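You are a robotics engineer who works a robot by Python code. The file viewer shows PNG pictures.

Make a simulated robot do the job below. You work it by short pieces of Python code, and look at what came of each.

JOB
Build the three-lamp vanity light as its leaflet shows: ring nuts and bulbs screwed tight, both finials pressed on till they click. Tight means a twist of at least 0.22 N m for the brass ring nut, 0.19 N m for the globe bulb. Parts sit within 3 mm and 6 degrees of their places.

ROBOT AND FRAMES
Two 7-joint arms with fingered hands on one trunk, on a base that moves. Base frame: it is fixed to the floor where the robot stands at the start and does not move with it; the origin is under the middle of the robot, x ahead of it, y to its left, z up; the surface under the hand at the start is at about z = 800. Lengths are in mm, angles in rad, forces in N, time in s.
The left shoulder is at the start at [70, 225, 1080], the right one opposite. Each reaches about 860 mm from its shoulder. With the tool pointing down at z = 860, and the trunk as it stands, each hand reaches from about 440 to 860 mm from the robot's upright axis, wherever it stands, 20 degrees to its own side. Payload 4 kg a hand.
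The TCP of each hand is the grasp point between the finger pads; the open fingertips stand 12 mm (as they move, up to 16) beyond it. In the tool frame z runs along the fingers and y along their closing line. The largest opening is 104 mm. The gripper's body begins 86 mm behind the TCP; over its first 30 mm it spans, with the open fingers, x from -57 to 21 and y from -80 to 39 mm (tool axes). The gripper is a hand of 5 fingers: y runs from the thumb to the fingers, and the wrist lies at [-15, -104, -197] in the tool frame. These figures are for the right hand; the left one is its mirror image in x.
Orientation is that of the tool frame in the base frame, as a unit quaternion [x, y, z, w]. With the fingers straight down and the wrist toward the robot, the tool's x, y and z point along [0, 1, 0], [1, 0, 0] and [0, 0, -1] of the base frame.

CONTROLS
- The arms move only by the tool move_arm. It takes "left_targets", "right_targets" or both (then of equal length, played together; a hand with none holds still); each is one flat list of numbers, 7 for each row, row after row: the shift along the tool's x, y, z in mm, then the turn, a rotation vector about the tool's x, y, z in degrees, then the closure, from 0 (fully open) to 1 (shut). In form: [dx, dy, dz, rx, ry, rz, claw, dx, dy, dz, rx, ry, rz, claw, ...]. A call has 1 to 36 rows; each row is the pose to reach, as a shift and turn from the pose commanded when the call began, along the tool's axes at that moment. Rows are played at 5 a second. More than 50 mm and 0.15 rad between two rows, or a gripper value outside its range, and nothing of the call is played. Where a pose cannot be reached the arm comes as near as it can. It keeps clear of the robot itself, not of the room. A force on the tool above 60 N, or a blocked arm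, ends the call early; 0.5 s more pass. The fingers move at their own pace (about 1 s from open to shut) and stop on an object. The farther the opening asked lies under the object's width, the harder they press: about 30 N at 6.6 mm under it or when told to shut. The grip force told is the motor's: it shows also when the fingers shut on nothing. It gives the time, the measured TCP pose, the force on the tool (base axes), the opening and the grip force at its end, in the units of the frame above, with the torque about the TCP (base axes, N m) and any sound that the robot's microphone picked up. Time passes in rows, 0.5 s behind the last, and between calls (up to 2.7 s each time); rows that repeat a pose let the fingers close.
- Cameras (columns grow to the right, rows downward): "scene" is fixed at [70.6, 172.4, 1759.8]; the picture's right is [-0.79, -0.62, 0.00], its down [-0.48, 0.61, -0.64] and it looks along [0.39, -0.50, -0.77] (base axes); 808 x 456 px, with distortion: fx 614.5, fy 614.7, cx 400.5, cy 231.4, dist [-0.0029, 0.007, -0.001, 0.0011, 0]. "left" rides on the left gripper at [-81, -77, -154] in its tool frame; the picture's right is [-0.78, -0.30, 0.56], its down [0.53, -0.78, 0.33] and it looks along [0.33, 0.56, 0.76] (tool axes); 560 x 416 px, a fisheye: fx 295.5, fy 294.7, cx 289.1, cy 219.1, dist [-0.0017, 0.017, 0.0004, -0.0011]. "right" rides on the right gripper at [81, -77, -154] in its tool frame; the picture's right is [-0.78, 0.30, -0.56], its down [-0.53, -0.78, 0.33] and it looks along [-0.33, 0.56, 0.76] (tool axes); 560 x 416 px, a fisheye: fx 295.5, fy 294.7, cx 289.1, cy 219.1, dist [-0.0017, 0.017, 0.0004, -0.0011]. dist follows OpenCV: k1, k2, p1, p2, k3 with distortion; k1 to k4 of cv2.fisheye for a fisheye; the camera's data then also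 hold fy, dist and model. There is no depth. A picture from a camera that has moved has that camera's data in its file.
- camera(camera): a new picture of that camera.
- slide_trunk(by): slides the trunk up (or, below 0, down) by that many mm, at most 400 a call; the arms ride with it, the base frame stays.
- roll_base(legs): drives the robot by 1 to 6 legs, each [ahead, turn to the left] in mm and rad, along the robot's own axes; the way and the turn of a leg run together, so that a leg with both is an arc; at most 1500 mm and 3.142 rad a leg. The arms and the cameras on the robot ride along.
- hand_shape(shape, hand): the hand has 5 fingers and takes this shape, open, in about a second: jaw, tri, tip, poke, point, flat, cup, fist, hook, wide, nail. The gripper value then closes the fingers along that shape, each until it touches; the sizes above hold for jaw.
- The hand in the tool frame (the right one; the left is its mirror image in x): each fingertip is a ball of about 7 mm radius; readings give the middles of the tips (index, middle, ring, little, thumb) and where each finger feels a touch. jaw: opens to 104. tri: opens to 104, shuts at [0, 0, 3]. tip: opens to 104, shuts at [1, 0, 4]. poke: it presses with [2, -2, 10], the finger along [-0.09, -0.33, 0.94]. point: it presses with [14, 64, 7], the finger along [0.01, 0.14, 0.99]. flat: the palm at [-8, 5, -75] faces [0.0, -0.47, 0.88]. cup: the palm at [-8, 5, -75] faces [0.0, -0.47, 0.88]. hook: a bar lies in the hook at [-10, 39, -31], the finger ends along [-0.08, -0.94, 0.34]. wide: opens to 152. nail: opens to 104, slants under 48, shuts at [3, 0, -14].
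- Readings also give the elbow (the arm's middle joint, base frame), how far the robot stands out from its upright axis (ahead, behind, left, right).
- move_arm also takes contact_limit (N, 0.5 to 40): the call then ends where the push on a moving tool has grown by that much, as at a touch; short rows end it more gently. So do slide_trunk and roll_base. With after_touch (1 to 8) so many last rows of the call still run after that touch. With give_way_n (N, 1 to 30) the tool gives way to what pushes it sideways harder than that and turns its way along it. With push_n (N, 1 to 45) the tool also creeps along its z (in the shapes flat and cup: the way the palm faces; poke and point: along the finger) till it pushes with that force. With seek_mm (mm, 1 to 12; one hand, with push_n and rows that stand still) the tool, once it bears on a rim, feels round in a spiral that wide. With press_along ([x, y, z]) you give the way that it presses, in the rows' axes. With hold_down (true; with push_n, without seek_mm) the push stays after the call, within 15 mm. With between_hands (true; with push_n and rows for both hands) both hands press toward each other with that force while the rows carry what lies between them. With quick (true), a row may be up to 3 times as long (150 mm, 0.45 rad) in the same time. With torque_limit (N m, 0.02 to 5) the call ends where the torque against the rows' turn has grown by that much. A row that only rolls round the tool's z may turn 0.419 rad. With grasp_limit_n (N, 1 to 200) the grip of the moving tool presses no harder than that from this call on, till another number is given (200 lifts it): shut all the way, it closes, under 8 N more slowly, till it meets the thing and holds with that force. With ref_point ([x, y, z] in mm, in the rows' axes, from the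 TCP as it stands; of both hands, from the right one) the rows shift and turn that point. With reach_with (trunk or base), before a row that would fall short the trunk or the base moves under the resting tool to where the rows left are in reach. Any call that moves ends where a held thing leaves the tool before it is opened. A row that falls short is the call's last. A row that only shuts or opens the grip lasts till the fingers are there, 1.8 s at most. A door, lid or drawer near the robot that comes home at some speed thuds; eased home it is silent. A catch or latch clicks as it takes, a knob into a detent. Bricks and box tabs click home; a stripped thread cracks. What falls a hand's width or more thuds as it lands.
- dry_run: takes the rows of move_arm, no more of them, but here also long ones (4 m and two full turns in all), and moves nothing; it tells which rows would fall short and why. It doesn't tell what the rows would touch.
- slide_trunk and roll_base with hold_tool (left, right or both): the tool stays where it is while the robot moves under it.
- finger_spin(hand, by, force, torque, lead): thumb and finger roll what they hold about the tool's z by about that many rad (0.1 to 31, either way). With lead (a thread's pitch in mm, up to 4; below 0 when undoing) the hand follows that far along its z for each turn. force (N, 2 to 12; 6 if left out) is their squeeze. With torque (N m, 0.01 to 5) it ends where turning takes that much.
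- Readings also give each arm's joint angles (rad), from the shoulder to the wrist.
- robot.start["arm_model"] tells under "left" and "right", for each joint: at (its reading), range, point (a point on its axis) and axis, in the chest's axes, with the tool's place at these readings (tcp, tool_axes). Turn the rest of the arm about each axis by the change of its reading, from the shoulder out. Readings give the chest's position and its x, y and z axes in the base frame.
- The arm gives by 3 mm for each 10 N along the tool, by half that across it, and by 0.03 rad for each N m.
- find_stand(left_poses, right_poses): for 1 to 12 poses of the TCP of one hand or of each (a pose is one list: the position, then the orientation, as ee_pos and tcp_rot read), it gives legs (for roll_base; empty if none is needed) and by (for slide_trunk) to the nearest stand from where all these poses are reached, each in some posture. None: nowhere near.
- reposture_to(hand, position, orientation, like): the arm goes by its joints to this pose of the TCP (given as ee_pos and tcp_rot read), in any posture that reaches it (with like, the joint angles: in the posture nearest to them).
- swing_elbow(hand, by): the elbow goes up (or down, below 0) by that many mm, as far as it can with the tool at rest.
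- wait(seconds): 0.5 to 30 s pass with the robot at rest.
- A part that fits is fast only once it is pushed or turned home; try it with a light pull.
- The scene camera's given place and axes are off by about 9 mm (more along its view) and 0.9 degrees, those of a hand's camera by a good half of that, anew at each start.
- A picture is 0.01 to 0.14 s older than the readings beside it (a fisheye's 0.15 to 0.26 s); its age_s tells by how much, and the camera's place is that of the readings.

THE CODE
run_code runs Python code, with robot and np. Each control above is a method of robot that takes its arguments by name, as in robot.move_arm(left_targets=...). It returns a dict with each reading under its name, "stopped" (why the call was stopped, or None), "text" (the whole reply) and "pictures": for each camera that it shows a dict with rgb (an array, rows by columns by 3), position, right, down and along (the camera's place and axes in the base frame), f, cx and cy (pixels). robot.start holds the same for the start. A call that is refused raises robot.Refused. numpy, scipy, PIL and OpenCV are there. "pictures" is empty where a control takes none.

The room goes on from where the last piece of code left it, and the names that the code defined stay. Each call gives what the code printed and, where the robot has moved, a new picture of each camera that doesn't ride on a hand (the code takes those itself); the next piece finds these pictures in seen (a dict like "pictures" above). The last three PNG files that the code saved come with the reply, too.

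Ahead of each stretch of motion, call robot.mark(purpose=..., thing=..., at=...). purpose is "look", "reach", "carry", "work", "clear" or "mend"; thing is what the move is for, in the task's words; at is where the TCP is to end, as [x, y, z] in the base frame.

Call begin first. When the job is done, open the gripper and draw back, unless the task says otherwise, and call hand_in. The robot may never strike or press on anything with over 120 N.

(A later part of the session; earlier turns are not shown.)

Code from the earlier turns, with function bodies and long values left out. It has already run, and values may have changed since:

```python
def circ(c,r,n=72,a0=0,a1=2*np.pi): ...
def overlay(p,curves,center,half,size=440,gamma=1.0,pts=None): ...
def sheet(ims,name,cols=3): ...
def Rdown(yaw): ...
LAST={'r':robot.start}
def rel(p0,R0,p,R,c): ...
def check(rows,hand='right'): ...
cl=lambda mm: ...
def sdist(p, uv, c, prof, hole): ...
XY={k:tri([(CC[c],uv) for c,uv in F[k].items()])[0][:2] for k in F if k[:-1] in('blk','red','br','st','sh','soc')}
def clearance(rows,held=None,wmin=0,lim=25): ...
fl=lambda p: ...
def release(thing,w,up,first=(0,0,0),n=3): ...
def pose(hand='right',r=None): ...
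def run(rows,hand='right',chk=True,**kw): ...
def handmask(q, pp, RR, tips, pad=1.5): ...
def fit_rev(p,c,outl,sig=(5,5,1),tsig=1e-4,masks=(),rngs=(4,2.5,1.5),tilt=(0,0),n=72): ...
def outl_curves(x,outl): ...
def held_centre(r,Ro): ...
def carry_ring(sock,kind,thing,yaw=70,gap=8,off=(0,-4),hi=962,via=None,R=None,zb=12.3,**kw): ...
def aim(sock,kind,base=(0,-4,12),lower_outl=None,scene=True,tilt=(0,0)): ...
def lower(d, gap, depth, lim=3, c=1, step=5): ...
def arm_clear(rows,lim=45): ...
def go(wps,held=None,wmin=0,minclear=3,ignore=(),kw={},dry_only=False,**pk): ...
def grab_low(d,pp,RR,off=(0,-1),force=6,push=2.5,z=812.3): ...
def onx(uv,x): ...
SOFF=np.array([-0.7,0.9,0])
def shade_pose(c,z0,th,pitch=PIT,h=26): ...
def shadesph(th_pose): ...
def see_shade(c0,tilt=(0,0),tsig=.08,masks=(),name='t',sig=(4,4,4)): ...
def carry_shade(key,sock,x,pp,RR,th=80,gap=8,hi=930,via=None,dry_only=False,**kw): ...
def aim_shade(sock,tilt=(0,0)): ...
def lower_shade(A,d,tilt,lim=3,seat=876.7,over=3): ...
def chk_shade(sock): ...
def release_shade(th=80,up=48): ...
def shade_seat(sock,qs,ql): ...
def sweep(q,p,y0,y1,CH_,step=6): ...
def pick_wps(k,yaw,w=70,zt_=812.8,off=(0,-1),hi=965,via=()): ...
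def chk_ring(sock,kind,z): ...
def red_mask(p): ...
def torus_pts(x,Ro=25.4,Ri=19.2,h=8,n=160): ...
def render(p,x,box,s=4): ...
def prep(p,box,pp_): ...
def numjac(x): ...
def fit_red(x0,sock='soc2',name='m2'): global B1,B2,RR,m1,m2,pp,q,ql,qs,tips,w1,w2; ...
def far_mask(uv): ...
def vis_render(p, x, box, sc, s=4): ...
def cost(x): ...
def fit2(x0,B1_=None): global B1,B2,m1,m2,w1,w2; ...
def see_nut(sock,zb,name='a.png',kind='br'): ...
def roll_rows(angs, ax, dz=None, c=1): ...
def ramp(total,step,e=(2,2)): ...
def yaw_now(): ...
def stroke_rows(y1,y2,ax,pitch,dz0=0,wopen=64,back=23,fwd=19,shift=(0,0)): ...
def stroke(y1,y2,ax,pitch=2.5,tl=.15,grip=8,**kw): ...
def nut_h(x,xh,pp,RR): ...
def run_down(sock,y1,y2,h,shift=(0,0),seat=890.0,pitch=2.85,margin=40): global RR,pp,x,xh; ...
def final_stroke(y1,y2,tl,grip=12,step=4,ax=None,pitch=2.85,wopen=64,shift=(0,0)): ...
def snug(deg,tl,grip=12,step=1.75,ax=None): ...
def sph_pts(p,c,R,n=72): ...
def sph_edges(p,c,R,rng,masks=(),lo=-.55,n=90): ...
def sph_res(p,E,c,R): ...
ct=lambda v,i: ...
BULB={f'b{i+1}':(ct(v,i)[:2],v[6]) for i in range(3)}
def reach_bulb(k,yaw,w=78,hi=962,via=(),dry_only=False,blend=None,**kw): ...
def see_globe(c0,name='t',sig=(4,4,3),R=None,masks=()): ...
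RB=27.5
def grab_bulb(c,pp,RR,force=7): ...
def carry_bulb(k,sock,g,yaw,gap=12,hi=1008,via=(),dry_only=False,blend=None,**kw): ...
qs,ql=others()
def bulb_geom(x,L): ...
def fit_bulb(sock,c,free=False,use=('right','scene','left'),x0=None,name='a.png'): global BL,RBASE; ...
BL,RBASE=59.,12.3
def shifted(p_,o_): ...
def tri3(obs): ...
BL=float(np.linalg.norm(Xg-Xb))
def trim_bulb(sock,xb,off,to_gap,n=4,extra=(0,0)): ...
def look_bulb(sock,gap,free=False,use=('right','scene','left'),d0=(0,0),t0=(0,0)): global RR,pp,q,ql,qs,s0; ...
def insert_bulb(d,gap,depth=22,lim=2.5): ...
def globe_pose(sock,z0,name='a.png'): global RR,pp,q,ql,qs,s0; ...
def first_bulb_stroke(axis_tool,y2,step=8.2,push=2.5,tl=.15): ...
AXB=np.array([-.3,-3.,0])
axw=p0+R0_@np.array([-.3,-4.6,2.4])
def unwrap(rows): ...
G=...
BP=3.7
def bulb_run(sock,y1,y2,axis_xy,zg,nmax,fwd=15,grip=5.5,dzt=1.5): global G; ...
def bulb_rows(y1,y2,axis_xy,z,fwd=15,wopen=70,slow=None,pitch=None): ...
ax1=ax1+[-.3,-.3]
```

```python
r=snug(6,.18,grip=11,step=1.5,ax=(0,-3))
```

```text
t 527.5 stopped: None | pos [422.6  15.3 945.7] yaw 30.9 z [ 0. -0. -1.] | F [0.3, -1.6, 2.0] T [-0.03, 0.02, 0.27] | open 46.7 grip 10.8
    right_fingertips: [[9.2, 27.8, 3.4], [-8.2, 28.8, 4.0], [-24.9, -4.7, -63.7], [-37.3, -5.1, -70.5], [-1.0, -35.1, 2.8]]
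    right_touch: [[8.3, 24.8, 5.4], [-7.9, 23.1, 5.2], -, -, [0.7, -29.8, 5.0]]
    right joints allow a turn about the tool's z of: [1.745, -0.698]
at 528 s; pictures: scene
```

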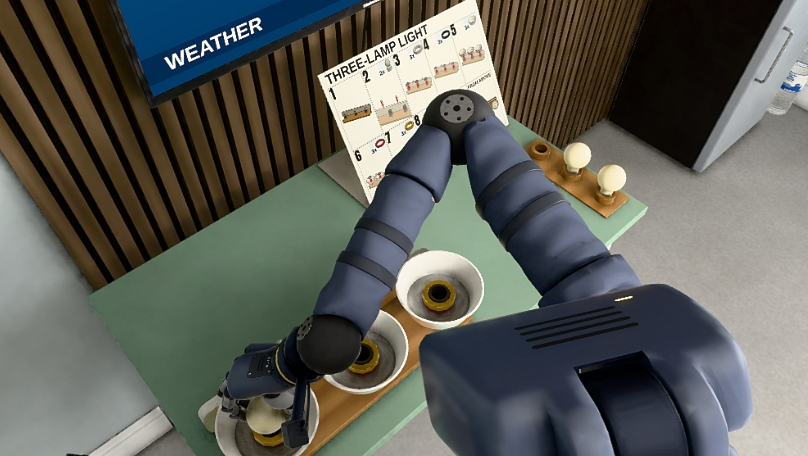

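```python
BULB['f1']=(XY['soc1'].copy(),942.4)
r=release('globe bulb',74,52)
GT=np.array([-.3,-4.3,2.6])
def reach_bulb(k,yaw,w=80,hi=962,via=(),dry_only=False,blend=None,**kw):
    c_,z_=BULB[k]; R=Rdown(yaw); tgt=np.r_[c_,z_]-R@GT
    wps=list(via)+[(np.r_[tgt[:2],hi],R,cl(w)),(tgt,R,cl(w))]
    if not dry_only: robot.mark(purpose='reach',thing='globe bulb',at=fl(tgt))
    return go(wps,blend=blend or [55]*(len(wps)-1)+[0],dry_only=dry_only,**kw)
via=[(np.array([455,-260,995.]),Rdown(20),cl(76))]
for yw in (-30,-40): rows=reach_bulb('b2',yw,via=via,blend=[150,55,0],dry_only=True)
```

```text
t 529.6 stopped: None | pos [422.2  15.3 996.9] yaw 30.5 z [ 0. -0. -1.] | F [0.0, -0.1, -1.0] T [-0.01, -0.01, 0.02] | open 74.2 grip 0.1
    right_fingertips: [[8.2, 44.2, 4.0], [-8.9, 43.5, 3.6], [-25.3, -7.1, -55.0], [-35.8, -8.0, -61.4], [-0.4, -45.1, 2.9]]
    right joints allow a turn about the tool's z of: [1.92, -4.014]
23 rows; clearance {'b2': (3.7, 23, [0.0, -47.0, 3.0]), 'b3': (11.4, 23, [0.0, -47.0, 3.0])} arm {} elbow to [  57. -553. 1158.] [ 2.2   1.69 -2.53  0.93  1.96 -0.64 -0.37]
(True, 'every row is in reach')
23 rows; clearance {'b2': (3.7, 23, [0.0, -47.0, 3.0]), 'b3': (16.8, 23, [0.0, -47.0, 3.0])} arm {} elbow to [  49. -552. 1156.] [ 2.13  1.71 -2.44  1.02  1.65 -0.62  0.03]
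(True, 'every row is in reach')
at 530 s; pictures: scene
```

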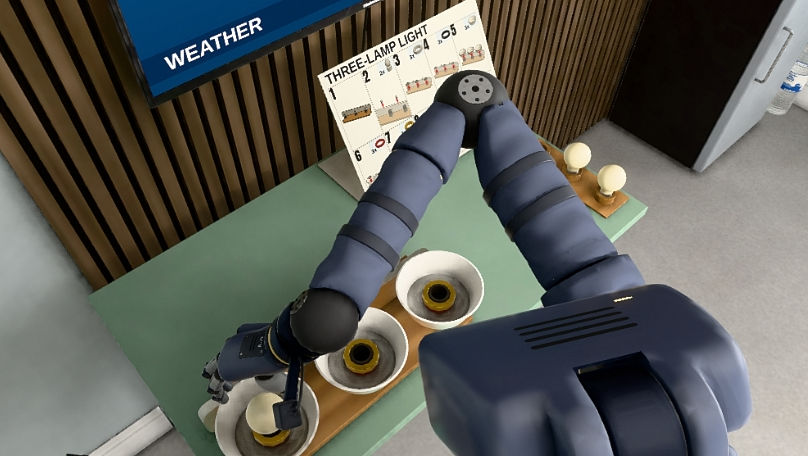

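```python
r=reach_bulb('b2',-45,w=84,via=via,blend=[150,55,0])
```

```text
23 rows; clearance {'b2': (5.7, 23, [0.0, -49.0, 3.0]), 'b3': (19.0, 23, [0.0, -49.0, 3.0])} arm {} elbow to [  48. -552. 1157.] [ 2.1   1.72 -2.41  1.05  1.52 -0.63  0.23]
t 534.7 stopped: None | pos [ 352.3 -810.5  869.7] yaw -45.1 z [ 0.  0. -1.] | F [-0.5, -0.3, -0.1] T [-0.06, -0.01, 0.01] | open 83.1 grip 0.1
    right_fingertips: [[8.2, 48.1, 3.6], [-8.9, 49.3, 4.2], [-25.3, -7.1, -55.0], [-35.8, -8.0, -61.4], [-0.7, -49.7, 2.7]]
    right joints allow a turn about the tool's z of: [1.745, 0.0]
   q [1.969, 1.714, -2.295, 1.063, 1.545, -0.621, 0.225] elbow [43.8, -555.2, 1162.0]
at 535 s; pictures: scene
```

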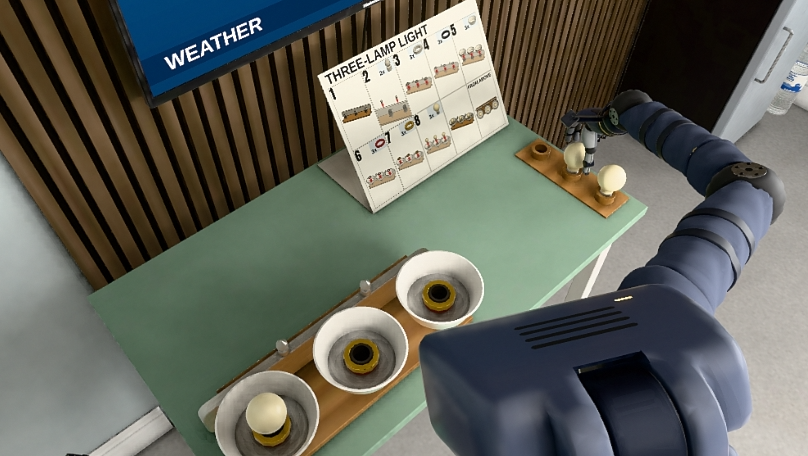

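```python
c,E,q,pp,RR,hm=see_globe(np.r_[BULB['b2'][0],BULB['b2'][1]],sig=(4,4,1))
overlay(q,[sph_pts(q,c,RB)[0],circ(np.r_[c[:2],818],20)],c-[0,0,15],80,700,pts=E).save('a.png')
```

```text
globe [ 352.71 -804.81  866.09] res 0.13 tcp [ 353.13 -811.1   869.47] in tool [ 4.14 -4.76  3.38]
at 535 s; pictures: a.png
```

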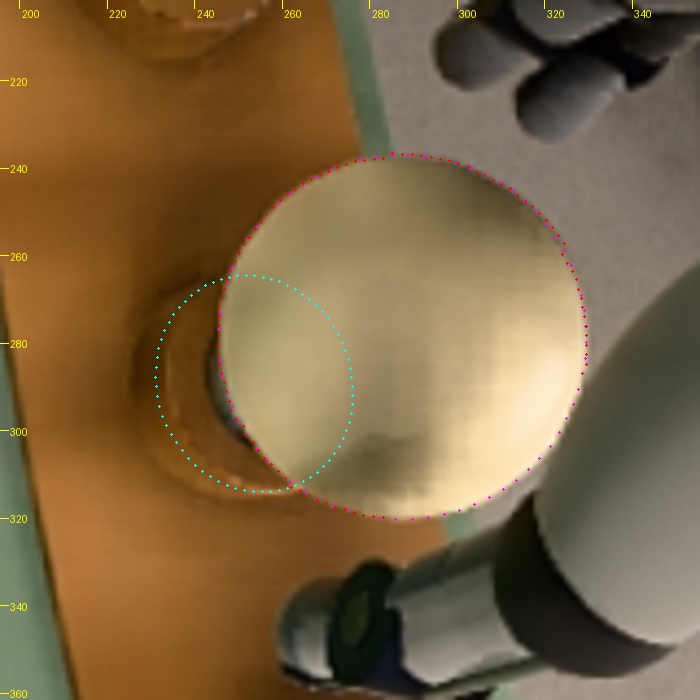

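```python
GT=np.array([.1,-4.8,2.0])
r=grab_bulb(c,pp,RR)
c2,E,q,pp2,RR2,hm=see_globe(np.r_[c[:2],865.6],sig=(4,4,1))
overlay(q,[sph_pts(q,c2,RB)[0],circ(np.r_[c2[:2],818],20)],c2-[0,0,15],60,600,gamma=.7).save('a.png')
g=np.array([-.3,-4.6,2.5]); sv=dict(BULB)
viac=[(np.array([430,-450,1004.]),Rdown(30),1)]
rows=carry_bulb('b2','soc2',g,104,gap=13,hi=1003,via=viac,dry_only=True); BULB.update(sv)
```

```text
shift [ 2.89  2.82 -1.39]
t 537.3 stopped: None | pos [ 355.8 -808.4  867.4] yaw -45.1 z [ 0.  0. -1.] | F [-0.9, 0.1, -0.1] T [0.01, 0.02, 0.0] | open 50.0 grip 7.2
    right_fingertips: [[8.9, 31.9, 3.7], [-9.5, 31.5, 3.6], [-25.5, -6.4, -57.2], [-36.7, -7.9, -64.3], [-0.3, -33.3, 2.2]]
    right_touch: [[7.6, 26.6, 4.5], [-8.4, 27.8, 5.8], -, -, [0.0, -27.5, 1.9]]
    right joints allow a turn about the tool's z of: [1.745, 0.0]
globe [ 355.05 -806.44  868.16] res 0.22 tcp [ 356.11 -808.17  867.45] in tool [ 0.47 -1.98 -0.72]
25 rows; clearance {'sh3': (20.6, 20, [-0.0, -5.0, 47.0]), 'sh2': (20.4, 21, [-0.0, -5.0, 47.0]), 'soc2': (12.4, 25, [-0.0, -5.0, 47.0])} arm {} elbow to [ 253. -495. 1233.] [ 1.86  1.02 -1.96  2.07  2.18 -0.96 -1.02]
(True, 'every row is in reach')
at 537 s; pictures: scene, a.png
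```

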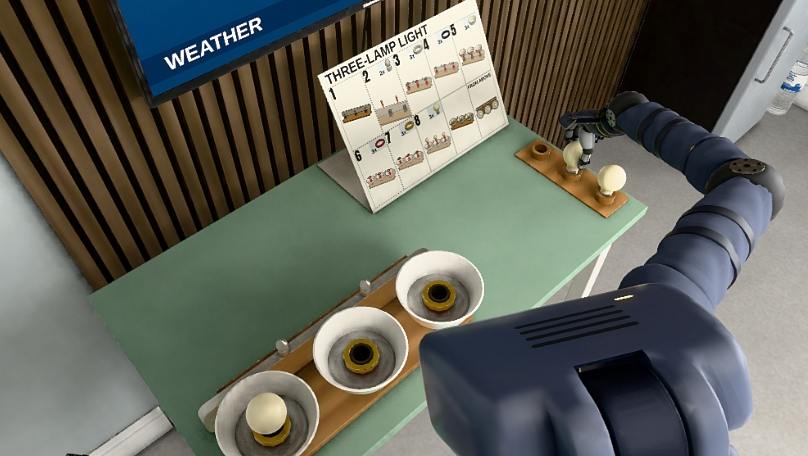

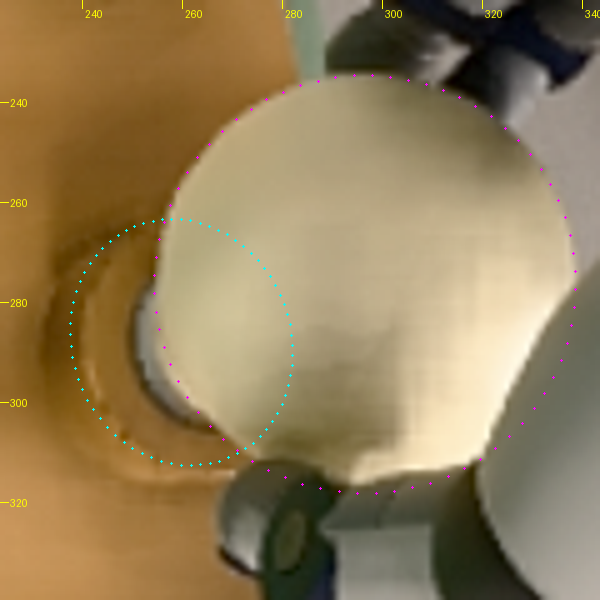

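```python
r=carry_bulb('b2','soc2',np.array([-.3,-4.2,1.5]),104,gap=13,hi=1003,via=viac)
```

```text
25 rows; clearance {'sh3': (21.6, 20, [-0.0, -4.0, 46.0]), 'sh2': (21.5, 21, [-0.0, -4.0, 46.0]), 'soc2': (12.4, 25, [-0.0, -4.0, 46.0])} arm {} elbow to [ 253. -495. 1232.] [ 1.86  1.02 -1.96  2.07  2.18 -0.96 -1.02]
t 542.7 stopped: None | pos [ 390.  -148.   973.9] yaw 103.9 z [-0. -0. -1.] | F [0.7, -0.3, -0.2] T [-0.01, 0.0, -0.02] | open 49.1 grip 6.9
    right_fingertips: [[9.0, 30.4, 4.6], [-8.8, 31.3, 4.8], [-25.3, -3.7, -65.9], [-37.5, -5.6, -70.6], [-0.3, -33.3, 2.2]]
    right_touch: [[7.5, 26.0, 5.7], [-7.8, 26.1, 5.3], -, -, [-1.0, -28.4, 2.9]]
    right joints allow a turn about the tool's z of: [1.222, -2.793]
   q [1.831, 1.014, -1.929, 2.07, 2.169, -0.976, -1.004] elbow [255.0, -495.6, 1225.9]
at 543 s; pictures: scene
```

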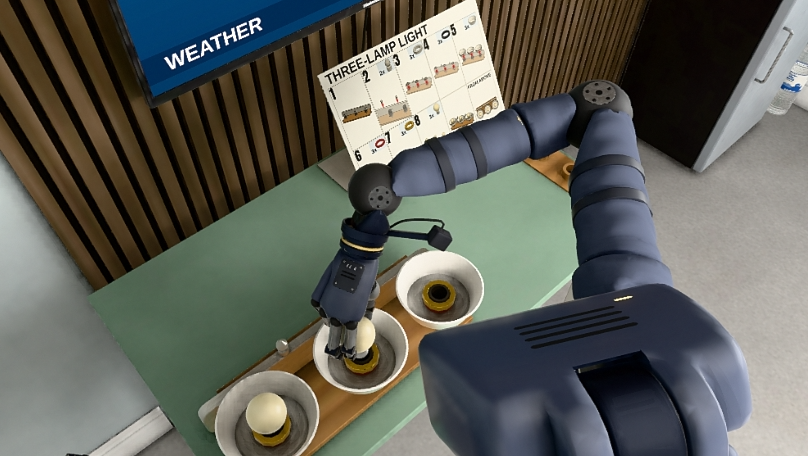

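```python
xb,off=look_bulb('soc2',13,use=('right','scene'),t0=(-3,-.7))
x_=xb.copy(); xb,off=fit_bulb('soc2',None,use=('right','scene'),x0=x_)
overlay(ql,outl_curves(xb,[([(RBASE,.4),(RBASE,19)],False)])+[sph_pts(ql,bulb_geom(xb,BL),RB)[0]],xb[:3]+[0,0,25],45,600,gamma=.8).save('l.png')
```

```text
right offset [-1.94 -0.99 -0.  ] res 0.19 87
   scene offset [ 0.23  0.02 -0.  ] res 0.08 36
base bottom - socket top [ 0.09  2.47 12.13] tilt [-3.35  0.56] L 56.1 Rb 12.3 {'right': (37, 22), 'scene': (15, 27)}
   right offset [-1.95 -0.98 -0.  ] res 0.20 89
   scene offset [ 0.26  0.06 -0.  ] res 0.08 38
base bottom - socket top [-0.04  2.25 12.49] tilt [-4.25  1.01] L 56.1 Rb 12.3 {'right': (37, 24), 'scene': (16, 29)}
at 543 s; pictures: a.png, l.png
```

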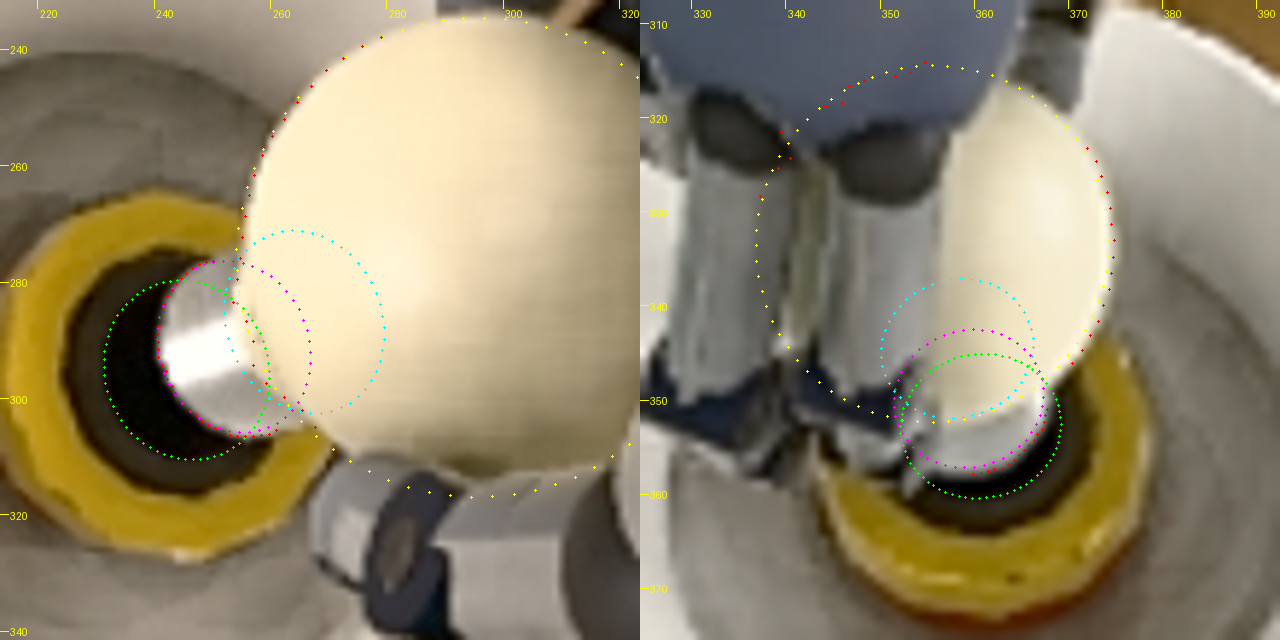

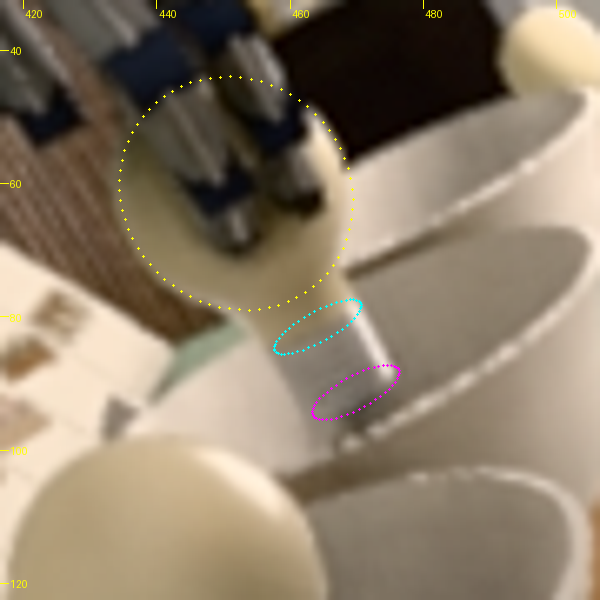

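```python
for i in range(2): xb,off=fit_bulb('soc2',None,use=('right','scene'),x0=xb.copy())
assert abs(np.degrees(xb[3]))<7 and np.hypot(*(xb[:2]-XY['soc2']))<5
r=run(trim_bulb('soc2',xb,off,4,n=3))
```

```text
right offset [-1.95 -0.98 -0.  ] res 0.20 89
   scene offset [ 0.25  0.05 -0.  ] res 0.08 38
base bottom - socket top [-0.34  1.73 13.68] tilt [-4.83  1.12] L 56.1 Rb 12.3 {'right': (37, 28), 'scene': (16, 30)}
   right offset [-1.95 -0.98 -0.  ] res 0.20 89
   scene offset [0.23 0.01 0.  ] res 0.08 38
base bottom - socket top [-0.42  1.53 14.1 ] tilt [-5.05  1.11] L 56.1 Rb 12.3 {'right': (38, 27), 'scene': (16, 30)}
t 543.6 stopped: None | pos [ 389.8 -155.6  965.2] yaw 104.0 z [ 0.02  0.09 -1.  ] | F [0.5, -0.2, 1.0] T [0.0, 0.01, 0.01] | open 49.1 grip 6.8
    right_fingertips: [[9.0, 30.4, 4.6], [-8.8, 31.3, 4.8], [-25.3, -3.7, -65.9], [-37.5, -5.6, -70.6], [-0.3, -33.3, 2.2]]
    right_touch: [[7.5, 26.2, 5.2], [-8.4, 26.4, 5.6], -, -, [-1.1, -27.7, 3.4]]
    right joints allow a turn about the tool's z of: [1.222, -2.618]
at 544 s; pictures: scene, a.png
```

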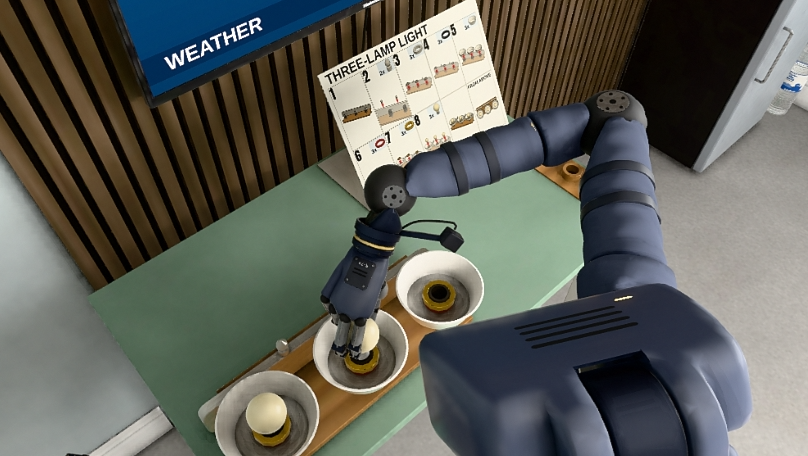

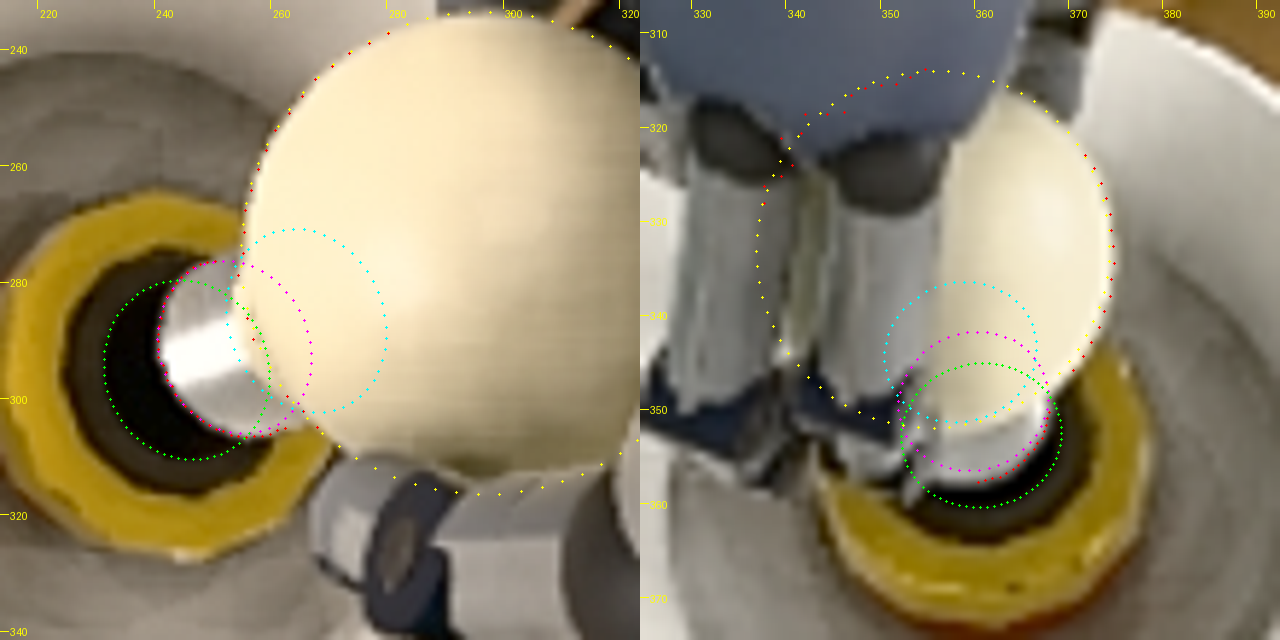

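```python
xb,off=look_bulb('soc2',4,use=('right','scene'))
xb,off=fit_bulb('soc2',None,use=('right','scene'),x0=xb.copy())
```

```text
right offset [ 0.72  0.01 -0.  ] res 0.37 74
   scene offset [ 0.29 -0.2   0.  ] res 0.12 38
base bottom - socket top [-1.3  -0.93  3.01] tilt [-0.8  -0.45] L 56.1 Rb 12.3 {'right': (38, 29), 'scene': (17, 30)}
   right offset [ 0.52 -0.17 -0.  ] res 0.24 53
   scene offset [ 0.25 -0.18 -0.  ] res 0.11 37
base bottom - socket top [-1.18 -0.8   3.1 ] tilt [-0.71 -0.43] L 56.1 Rb 12.3 {'right': (38, 30), 'scene': (17, 30)}
at 544 s; pictures: a.png
```

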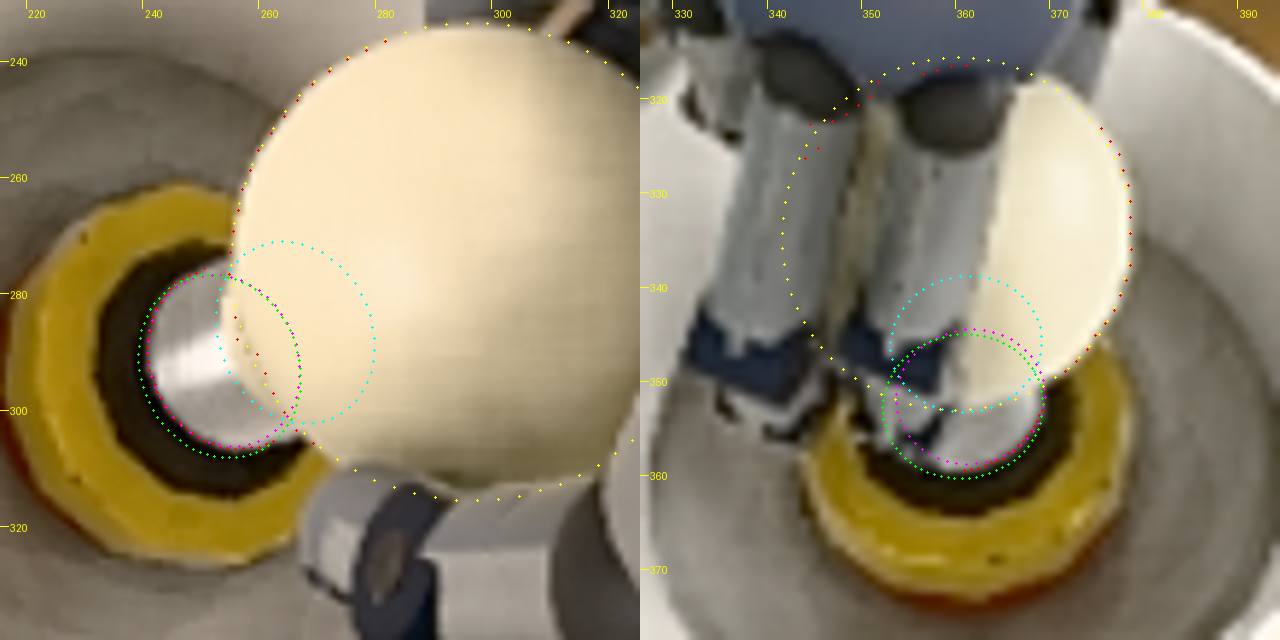

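```python
def nut_axis(p_,sock,xb,o0,z_g=None):
    hm=handmask(p_,pp-SOFF+o0,RR,LAST['r']['right_fingertips'],pad=4)
    occ=lambda U:(sdist(p_,U,xb[:3]+o0,[(RBASE+.5,0),(RBASE+2,35)],False)<1.5)|(sph_res(p_,U,bulb_geom(xb,BL)+o0,RB)<3)
    ol_=[([(19,902)],False),([(26.9,890.7),(26.9,901.5)],False)]
    xh,Eh,mh=fit_rev(p_,np.r_[XY[sock],0]+o0,ol_,sig=(2,2,.01),masks=[hm,occ],rngs=(4,3,2,1.5),n=120)
    return xh,Eh,mh,ol_
ims=[]
for k,p_,o0,hf in (('right',q,off['right'],45),('scene',qs,off['scene'],24)):
    xh,Eh,mh,ol_=nut_axis(p_,'soc2',xb,o0); print(k,'nut axis offset',xh[:2]-XY['soc2'],'used',o0,mh,len(Eh))
    ims.append(overlay(p_,outl_curves(xh,ol_)+[circ(xh[:3]+[0,0,904.4],13.3),circ(xb[:3]+o0,RBASE)],np.r_[XY['soc2'],904],hf,800,gamma=.45,pts=Eh))
sheet(ims,'a.png',2)
```

```text
right nut axis offset [ 0.36 -0.42] used [ 0.52 -0.17 -0.  ] 0.26714643436849317 145
scene nut axis offset [0.05 0.14] used [ 0.25 -0.18 -0.  ] 0.1883364875744492 127
at 544 s; pictures: a.png
```

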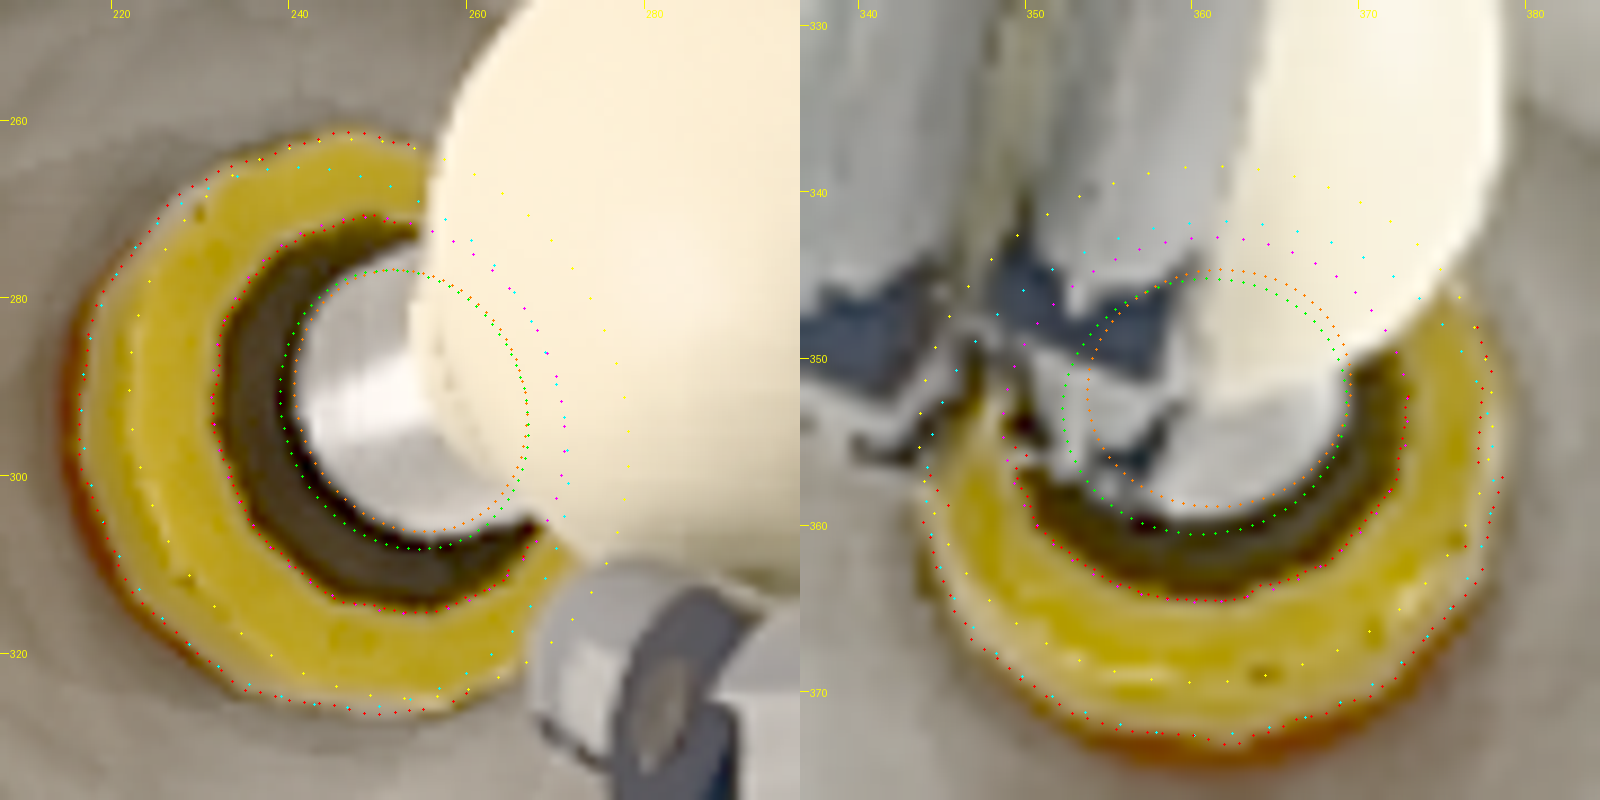

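```python
r=insert_bulb((1.0,.7),3.1,depth=14)
G=globe_pose('soc2',LAST['r']['right_ee_pos'][2]-1)
```

```text
t 545.4 stopped: stopped in row 6 (right hand): the force on the tool changed by as much as was asked; the commanded pose now lies on the row's line, as far along as the tool got | pos [ 389.4 -153.9  956.1] yaw 104.1 z [ 0.02  0.08 -1.  ] | F [-0.6, -0.3, -0.3] T [-0.03, 0.0, 0.01] | open 48.8 grip 6.6
    right_fingertips: [[9.0, 30.4, 4.6], [-8.8, 31.3, 4.8], [-25.3, -3.7, -65.9], [-37.5, -5.6, -70.6], [-0.3, -33.3, 2.2]]
    right_touch: [[8.3, 26.2, 5.3], [-8.0, 26.0, 4.5], -, -, [-1.5, -28.1, 2.4]]
    right joints allow a turn about the tool's z of: [1.222, -2.618]
    stopped in row 6 (right hand): the force on the tool changed by as much as was asked; the commanded pose now lies on the row's line, as far along as the tool got
{'right': np.float64(954.6), 'right_res': 0.35, 'axis': array([-0.5,  0.3,  1.1]), 'scene': np.float64(948.2), 'scene_res': 0.57, 'left': np.float64(953.1), 'left_res': 0.41} tcp [ 389.87 -153.78  955.64]
at 545 s; pictures: scene, a.png
```

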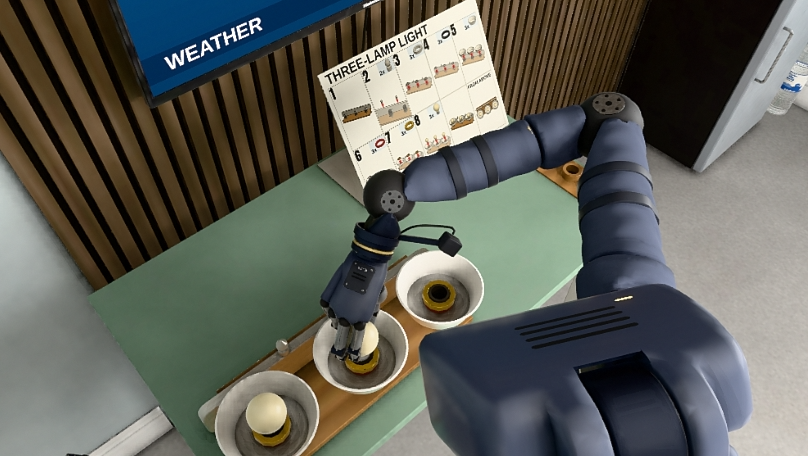

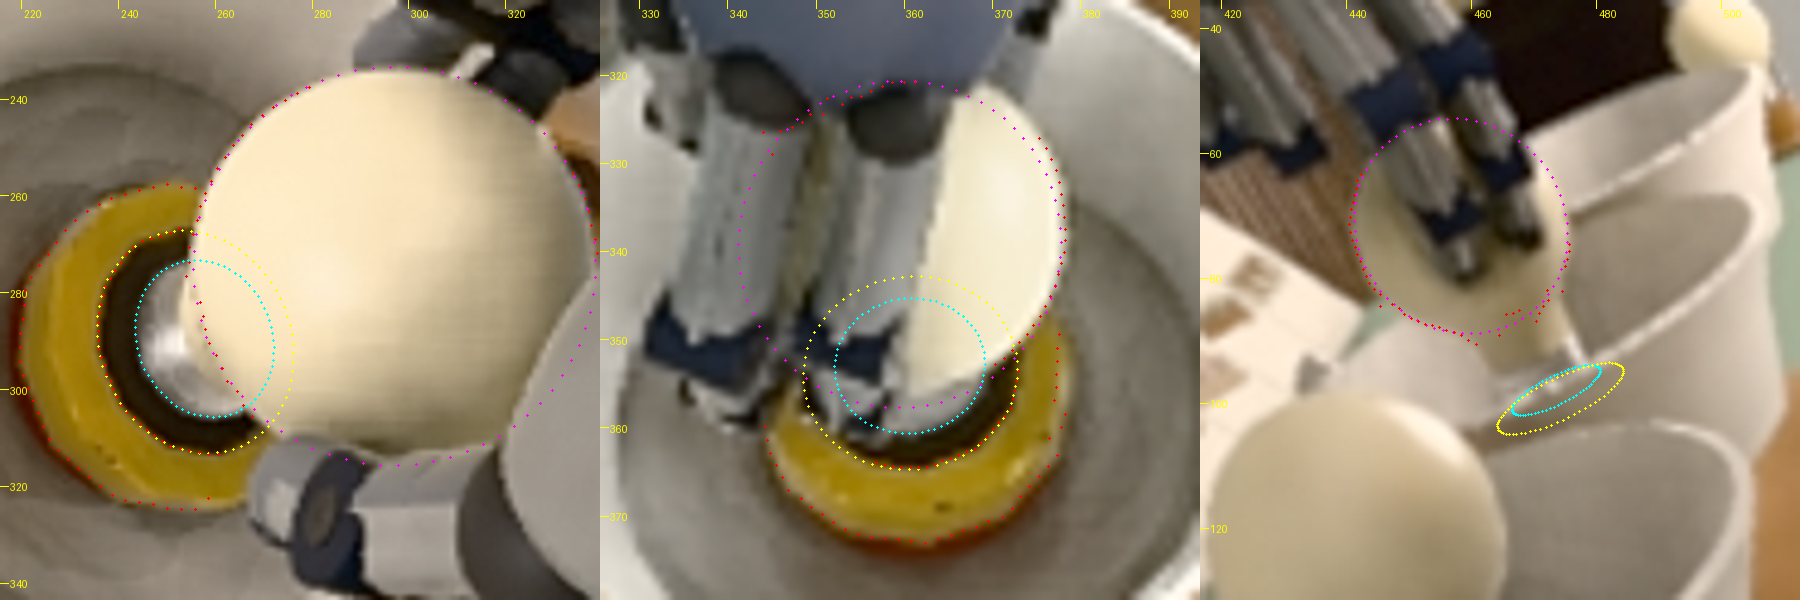

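```python
r=first_bulb_stroke((-.5,-.3,1.3),46)
G=globe_pose('soc2',952.5)
p0,R0_=pose(); axw=p0+R0_@G['axis']; print(axw,p0,pp)
rows=unwrap(bulb_rows(224,45,axw[:2],G['right']+1.8,fwd=17)); print(len(rows),check(rows),clearance(rows,wmin=48),arm_clear(rows))
```

```text
t 547.6 stopped: None | pos [ 390.7 -153.2  954.5] yaw 46.1 z [ 0.08  0.04 -1.  ] | F [-1.4, -0.2, 2.5] T [0.02, -0.01, 0.01] | open 48.4 grip 7.3
    right_fingertips: [[8.2, 30.7, 3.4], [-8.8, 31.3, 4.8], [-25.3, -3.7, -65.9], [-37.5, -5.6, -70.6], [-0.4, -34.8, 2.9]]
    right_touch: [[7.4, 25.7, 5.6], [-8.2, 26.2, 4.8], -, -, [-0.2, -28.2, 2.0]]
    right joints allow a turn about the tool's z of: [0.0, -3.84]
[1.768, 1.222, -1.981, 2.478, 0.96, -0.77, 0.684] [199.5, -526.3, 1201.9]
{'right': np.float64(953.6), 'right_res': 0.35, 'axis': array([-0.5, -0. ,  1.2]), 'scene': np.float64(951.8), 'scene_res': 0.47, 'left': np.float64(952.7), 'left_res': 0.31} tcp [ 390.65 -152.84  954.75]
[ 390.84 -154.03  952.57] [ 390.39 -153.72  953.75] [ 390.65 -152.84  954.75]
24 (True, 'every row is in reach') {} ({}, array([ 1.93,  1.13, -2.12,  2.42,  1.09, -0.76,  0.69]), array([ 219.36, -515.18, 1231.72]))
at 548 s; pictures: scene, a.png
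```

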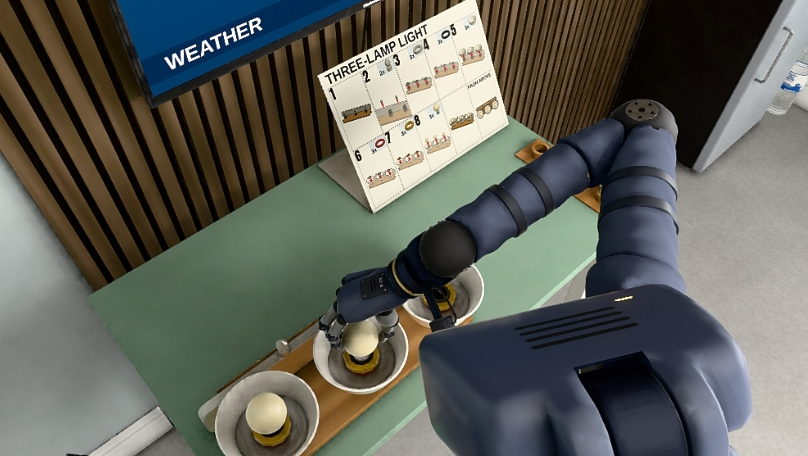

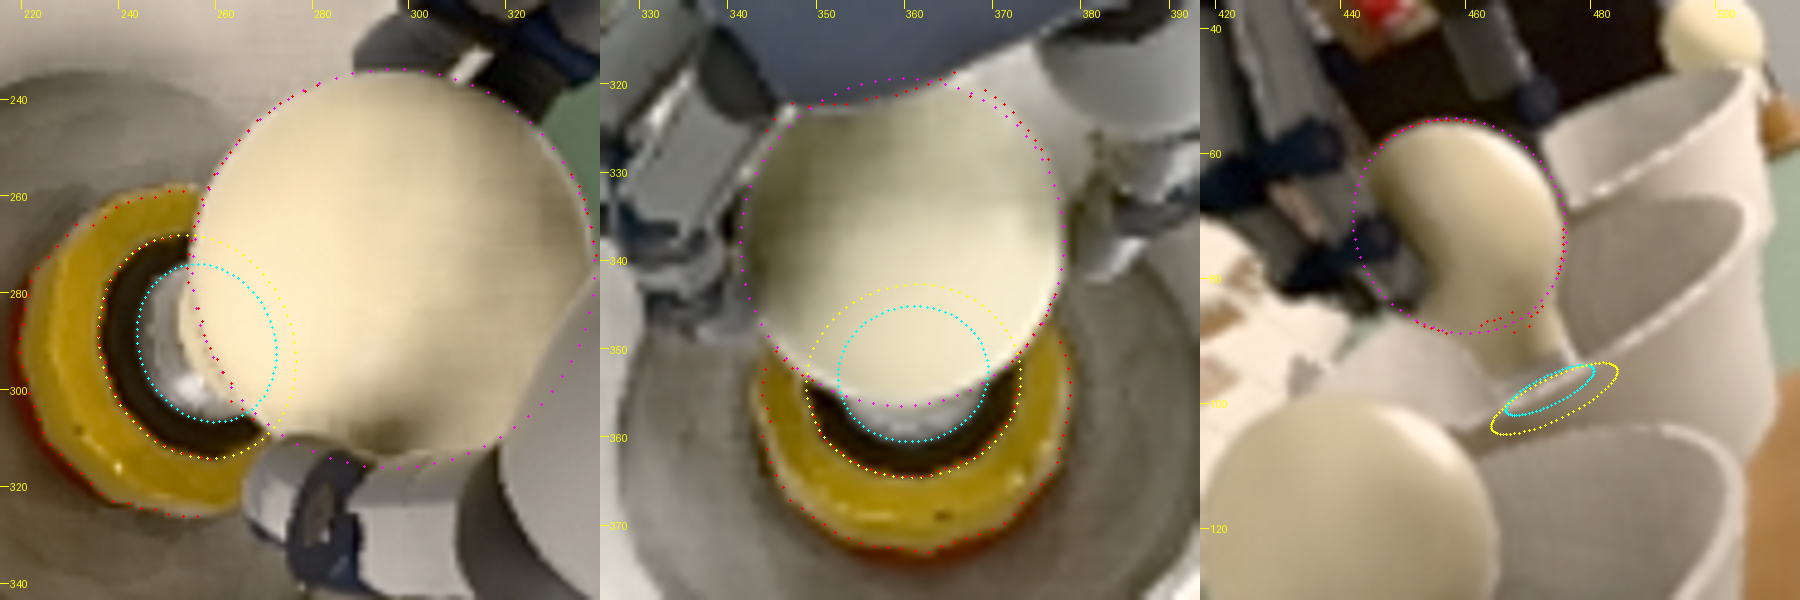

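```python
BP=3.45
ax2=axw[:2]+[.3,.2]
zg,r=bulb_run('soc2',227,48,ax2,952.6,4,fwd=17,dzt=2,grip=6)
```

```text
t 555.3 stopped: None | pos [ 392.3 -151.1  953.5] yaw 47.7 z [-0.01  0.01 -1.  ] | F [-1.3, -3.1, 3.1] T [-0.02, 0.05, 0.03] | open 48.9 grip 6.5
    right_fingertips: [[8.5, 28.9, 4.7], [-9.3, 28.7, 3.4], [-25.3, -3.7, -65.9], [-37.7, -4.6, -71.3], [-0.9, -36.2, 3.4]]
    right_touch: [[6.9, 22.8, 4.7], [-8.3, 24.0, 5.0], -, -, [-2.7, -30.6, 5.0]]
    right joints allow a turn about the tool's z of: [0.349, -3.665]
[1.883, 1.145, -2.068, 2.41, 1.15, -0.754, 0.593] [218.7, -515.7, 1222.1]
{'right': np.float64(951.4), 'right_res': 0.21, 'axis': array([-0.6, -3.1,  2.1]), 'scene': np.float64(952.1), 'scene_res': 0.31, 'left': np.float64(951.1), 'left_res': 0.35} tcp [ 392.23 -150.4   953.51]
zg 951.1
t 563.0 stopped: None | pos [ 392.1 -152.5  953.3] yaw 48.1 z [ 0.    0.01 -1.  ] | F [0.0, -1.9, 2.3] T [-0.06, 0.06, 0.02] | open 47.6 grip 5.6
    right_fingertips: [[9.5, 28.1, 3.8], [-9.8, 28.7, 3.9], [-24.9, -5.2, -65.3], [-37.2, -5.9, -71.4], [-0.9, -36.2, 3.4]]
    right_touch: [[6.4, 23.2, 5.1], [-6.5, 23.4, 4.4], -, -, [-1.0, -30.1, 4.7]]
    right joints allow a turn about the tool's z of: [0.349, -3.665]
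[1.911, 1.136, -2.107, 2.414, 1.129, -0.74, 0.609] [218.9, -517.2, 1230.7]
{'right': np.float64(949.8), 'right_res': 0.32, 'axis': array([-0.7, -2.9,  4. ]), 'scene': np.float64(950.7), 'scene_res': 0.47, 'left': np.float64(949.9), 'left_res': 0.38} tcp [ 393.08 -151.04  953.76]
zg 949.6
t 570.6 stopped: None | pos [ 390.7 -152.6  950.6] yaw 47.9 z [-0.01 -0.   -1.  ] | F [-2.4, -1.1, 0.9] T [-0.04, 0.02, 0.03] | open 47.1 grip 5.3
    right_fingertips: [[9.5, 28.1, 3.8], [-9.8, 28.7, 3.9], [-25.1, -5.1, -65.9], [-37.3, -4.2, -71.1], [-1.4, -34.9, 2.7]]
    right_touch: [[7.2, 24.4, 4.2], [-7.5, 22.7, 5.2], -, -, [-0.2, -29.3, 3.8]]
    right joints allow a turn about the tool's z of: [0.349, -3.665]
[1.876, 1.134, -2.075, 2.407, 1.133, -0.757, 0.602] [220.0, -516.0, 1224.3]
{'right': np.float64(947.9), 'right_res': 0.31, 'axis': array([-0.3, -3. ,  2.8]), 'scene': np.float64(949.3), 'scene_res': 0.5, 'left': np.float64(947.7), 'left_res': 0.43} tcp [ 391.58 -151.84  950.67]
zg 947.9
t 578.4 stopped: None | pos [ 393.3 -151.8  947.2] yaw 47.9 z [-0. -0. -1.] | F [-2.6, -2.9, 1.7] T [-0.05, 0.04, 0.06] | open 47.9 grip 6.5
    right_fingertips: [[9.5, 28.1, 3.8], [-8.0, 27.8, 3.6], [-25.0, -5.1, -64.9], [-37.1, -5.8, -69.5], [0.7, -36.0, 2.2]]
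    right_touch: [[6.8, 22.6, 4.2], [-7.1, 23.3, 4.7], -, -, [0.0, -31.6, 4.7]]
    right joints allow a turn about the tool's z of: [0.349, -3.665]
[1.845, 1.136, -2.054, 2.405, 1.115, -0.763, 0.602] [222.0, -518.4, 1221.8]
{'right': np.float64(946.6), 'right_res': 0.26, 'axis': array([ 0.3, -3.6,  1.8]), 'scene': np.float64(947.4), 'scene_res': 0.57, 'left': np.float64(946.5), 'left_res': 0.35} tcp [ 393.31 -150.93  948.37]
zg 946.4
at 578 s; pictures: scene, a.png
```

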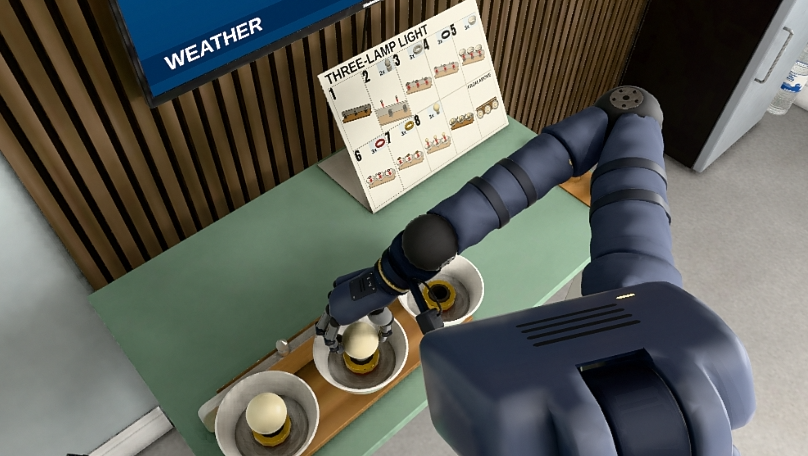

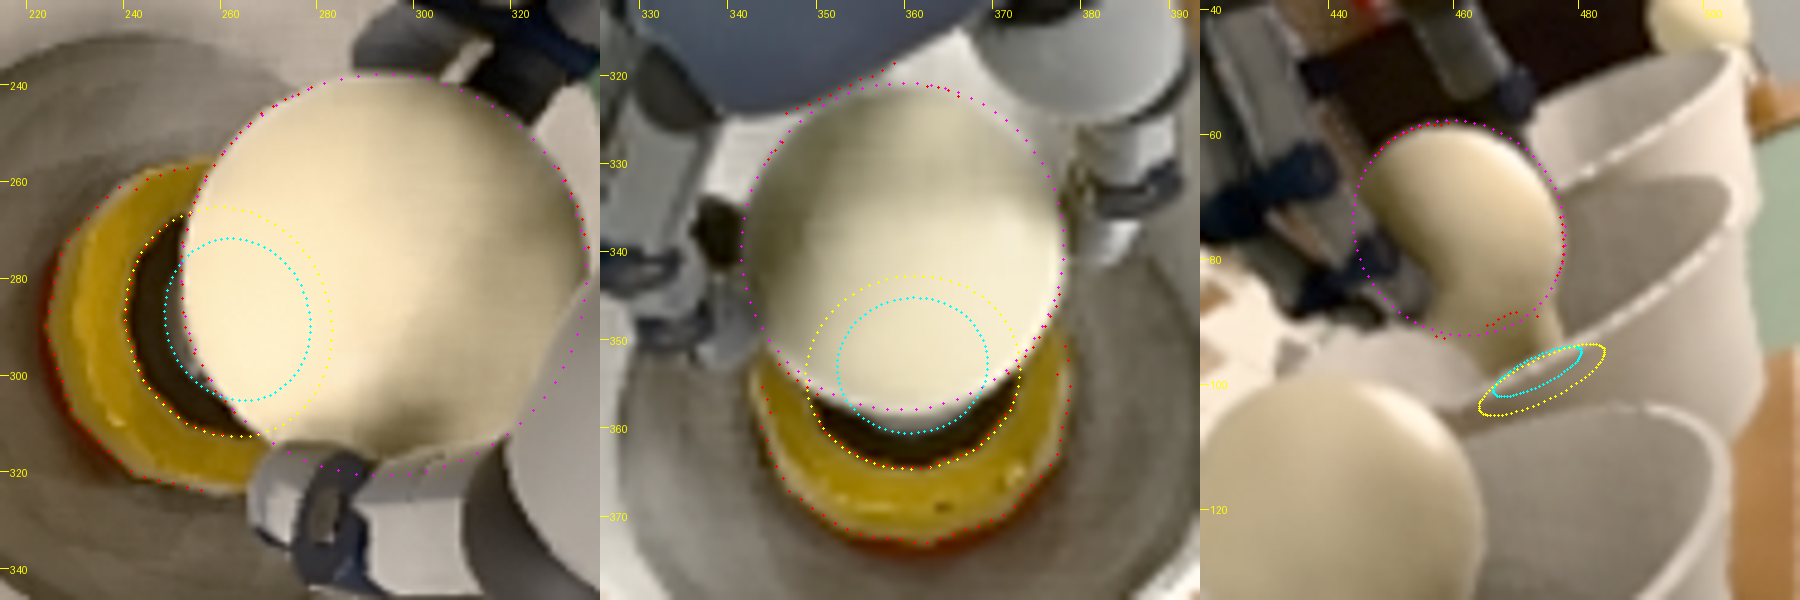

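```python
ax2=ax2+[-.5,-.7]
zg,r=bulb_run('soc2',227,48,ax2,zg,1,fwd=17,dzt=2,grip=6)
if not r['stopped']: zg,r=bulb_run('soc2',227,48,ax2,zg,2,fwd=9,dzt=2,grip=5.5)
```

```text
t 586.0 stopped: None | pos [ 394.3 -151.   946.9] yaw 48.2 z [ 0.  0. -1.] | F [-3.0, 0.2, 3.6] T [-0.07, 0.02, 0.04] | open 46.9 grip 6.1
    right_fingertips: [[9.5, 28.1, 3.8], [-8.8, 28.5, 3.9], [-25.0, -5.1, -64.9], [-36.7, -5.1, -69.7], [0.7, -36.0, 2.2]]
    right_touch: [[8.0, 22.6, 5.5], [-7.5, 23.0, 4.7], -, -, [-0.4, -31.0, 3.8]]
    right joints allow a turn about the tool's z of: [0.349, -3.665]
[1.904, 1.133, -2.108, 2.405, 1.136, -0.737, 0.597] [222.2, -518.0, 1225.0]
{'right': np.float64(944.0), 'right_res': 0.2, 'axis': array([ 0.3, -3.2,  2.9]), 'scene': np.float64(945.4), 'scene_res': 0.49, 'left': np.float64(944.2), 'left_res': 0.37} tcp [ 394.61 -150.76  946.99]
zg 944.3
t 594.9 stopped: stopped in row 29 (right hand): the torque grew by the amount asked; the commanded pose is now the measured one | pos [ 391.4 -150.4  946.9] yaw 89.8 z [ 0.  0. -1.] | F [2.0, -0.1, 1.6] T [-0.01, -0.03, 0.08] | open 46.9 grip 5.3
    right_fingertips: [[8.1, 27.9, 4.8], [-8.8, 28.5, 3.9], [-25.0, -5.1, -64.9], [-36.7, -6.5, -69.4], [0.7, -36.0, 2.2]]
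    right_touch: [[8.0, 23.4, 6.3], [-7.1, 21.9, 4.9], -, -, [-0.1, -31.5, 4.8]]
    right joints allow a turn about the tool's z of: [0.349, -2.967]
    stopped in row 29 (right hand): the torque grew by the amount asked; the commanded pose is now the measured one
[1.932, 1.045, -2.142, 2.152, 2.039, -0.733, -0.771] [244.5, -502.0, 1238.4]
{'right': np.float64(942.3), 'right_res': 0.2, 'axis': array([ 0.6, -3.4,  4.6]), 'scene': np.float64(942.8), 'scene_res': 0.43, 'left': np.float64(942.5), 'left_res': 0.58} tcp [ 391.85 -150.07  946.87]
zg 942.7
STOP
at 595 s; pictures: scene, a.png
```

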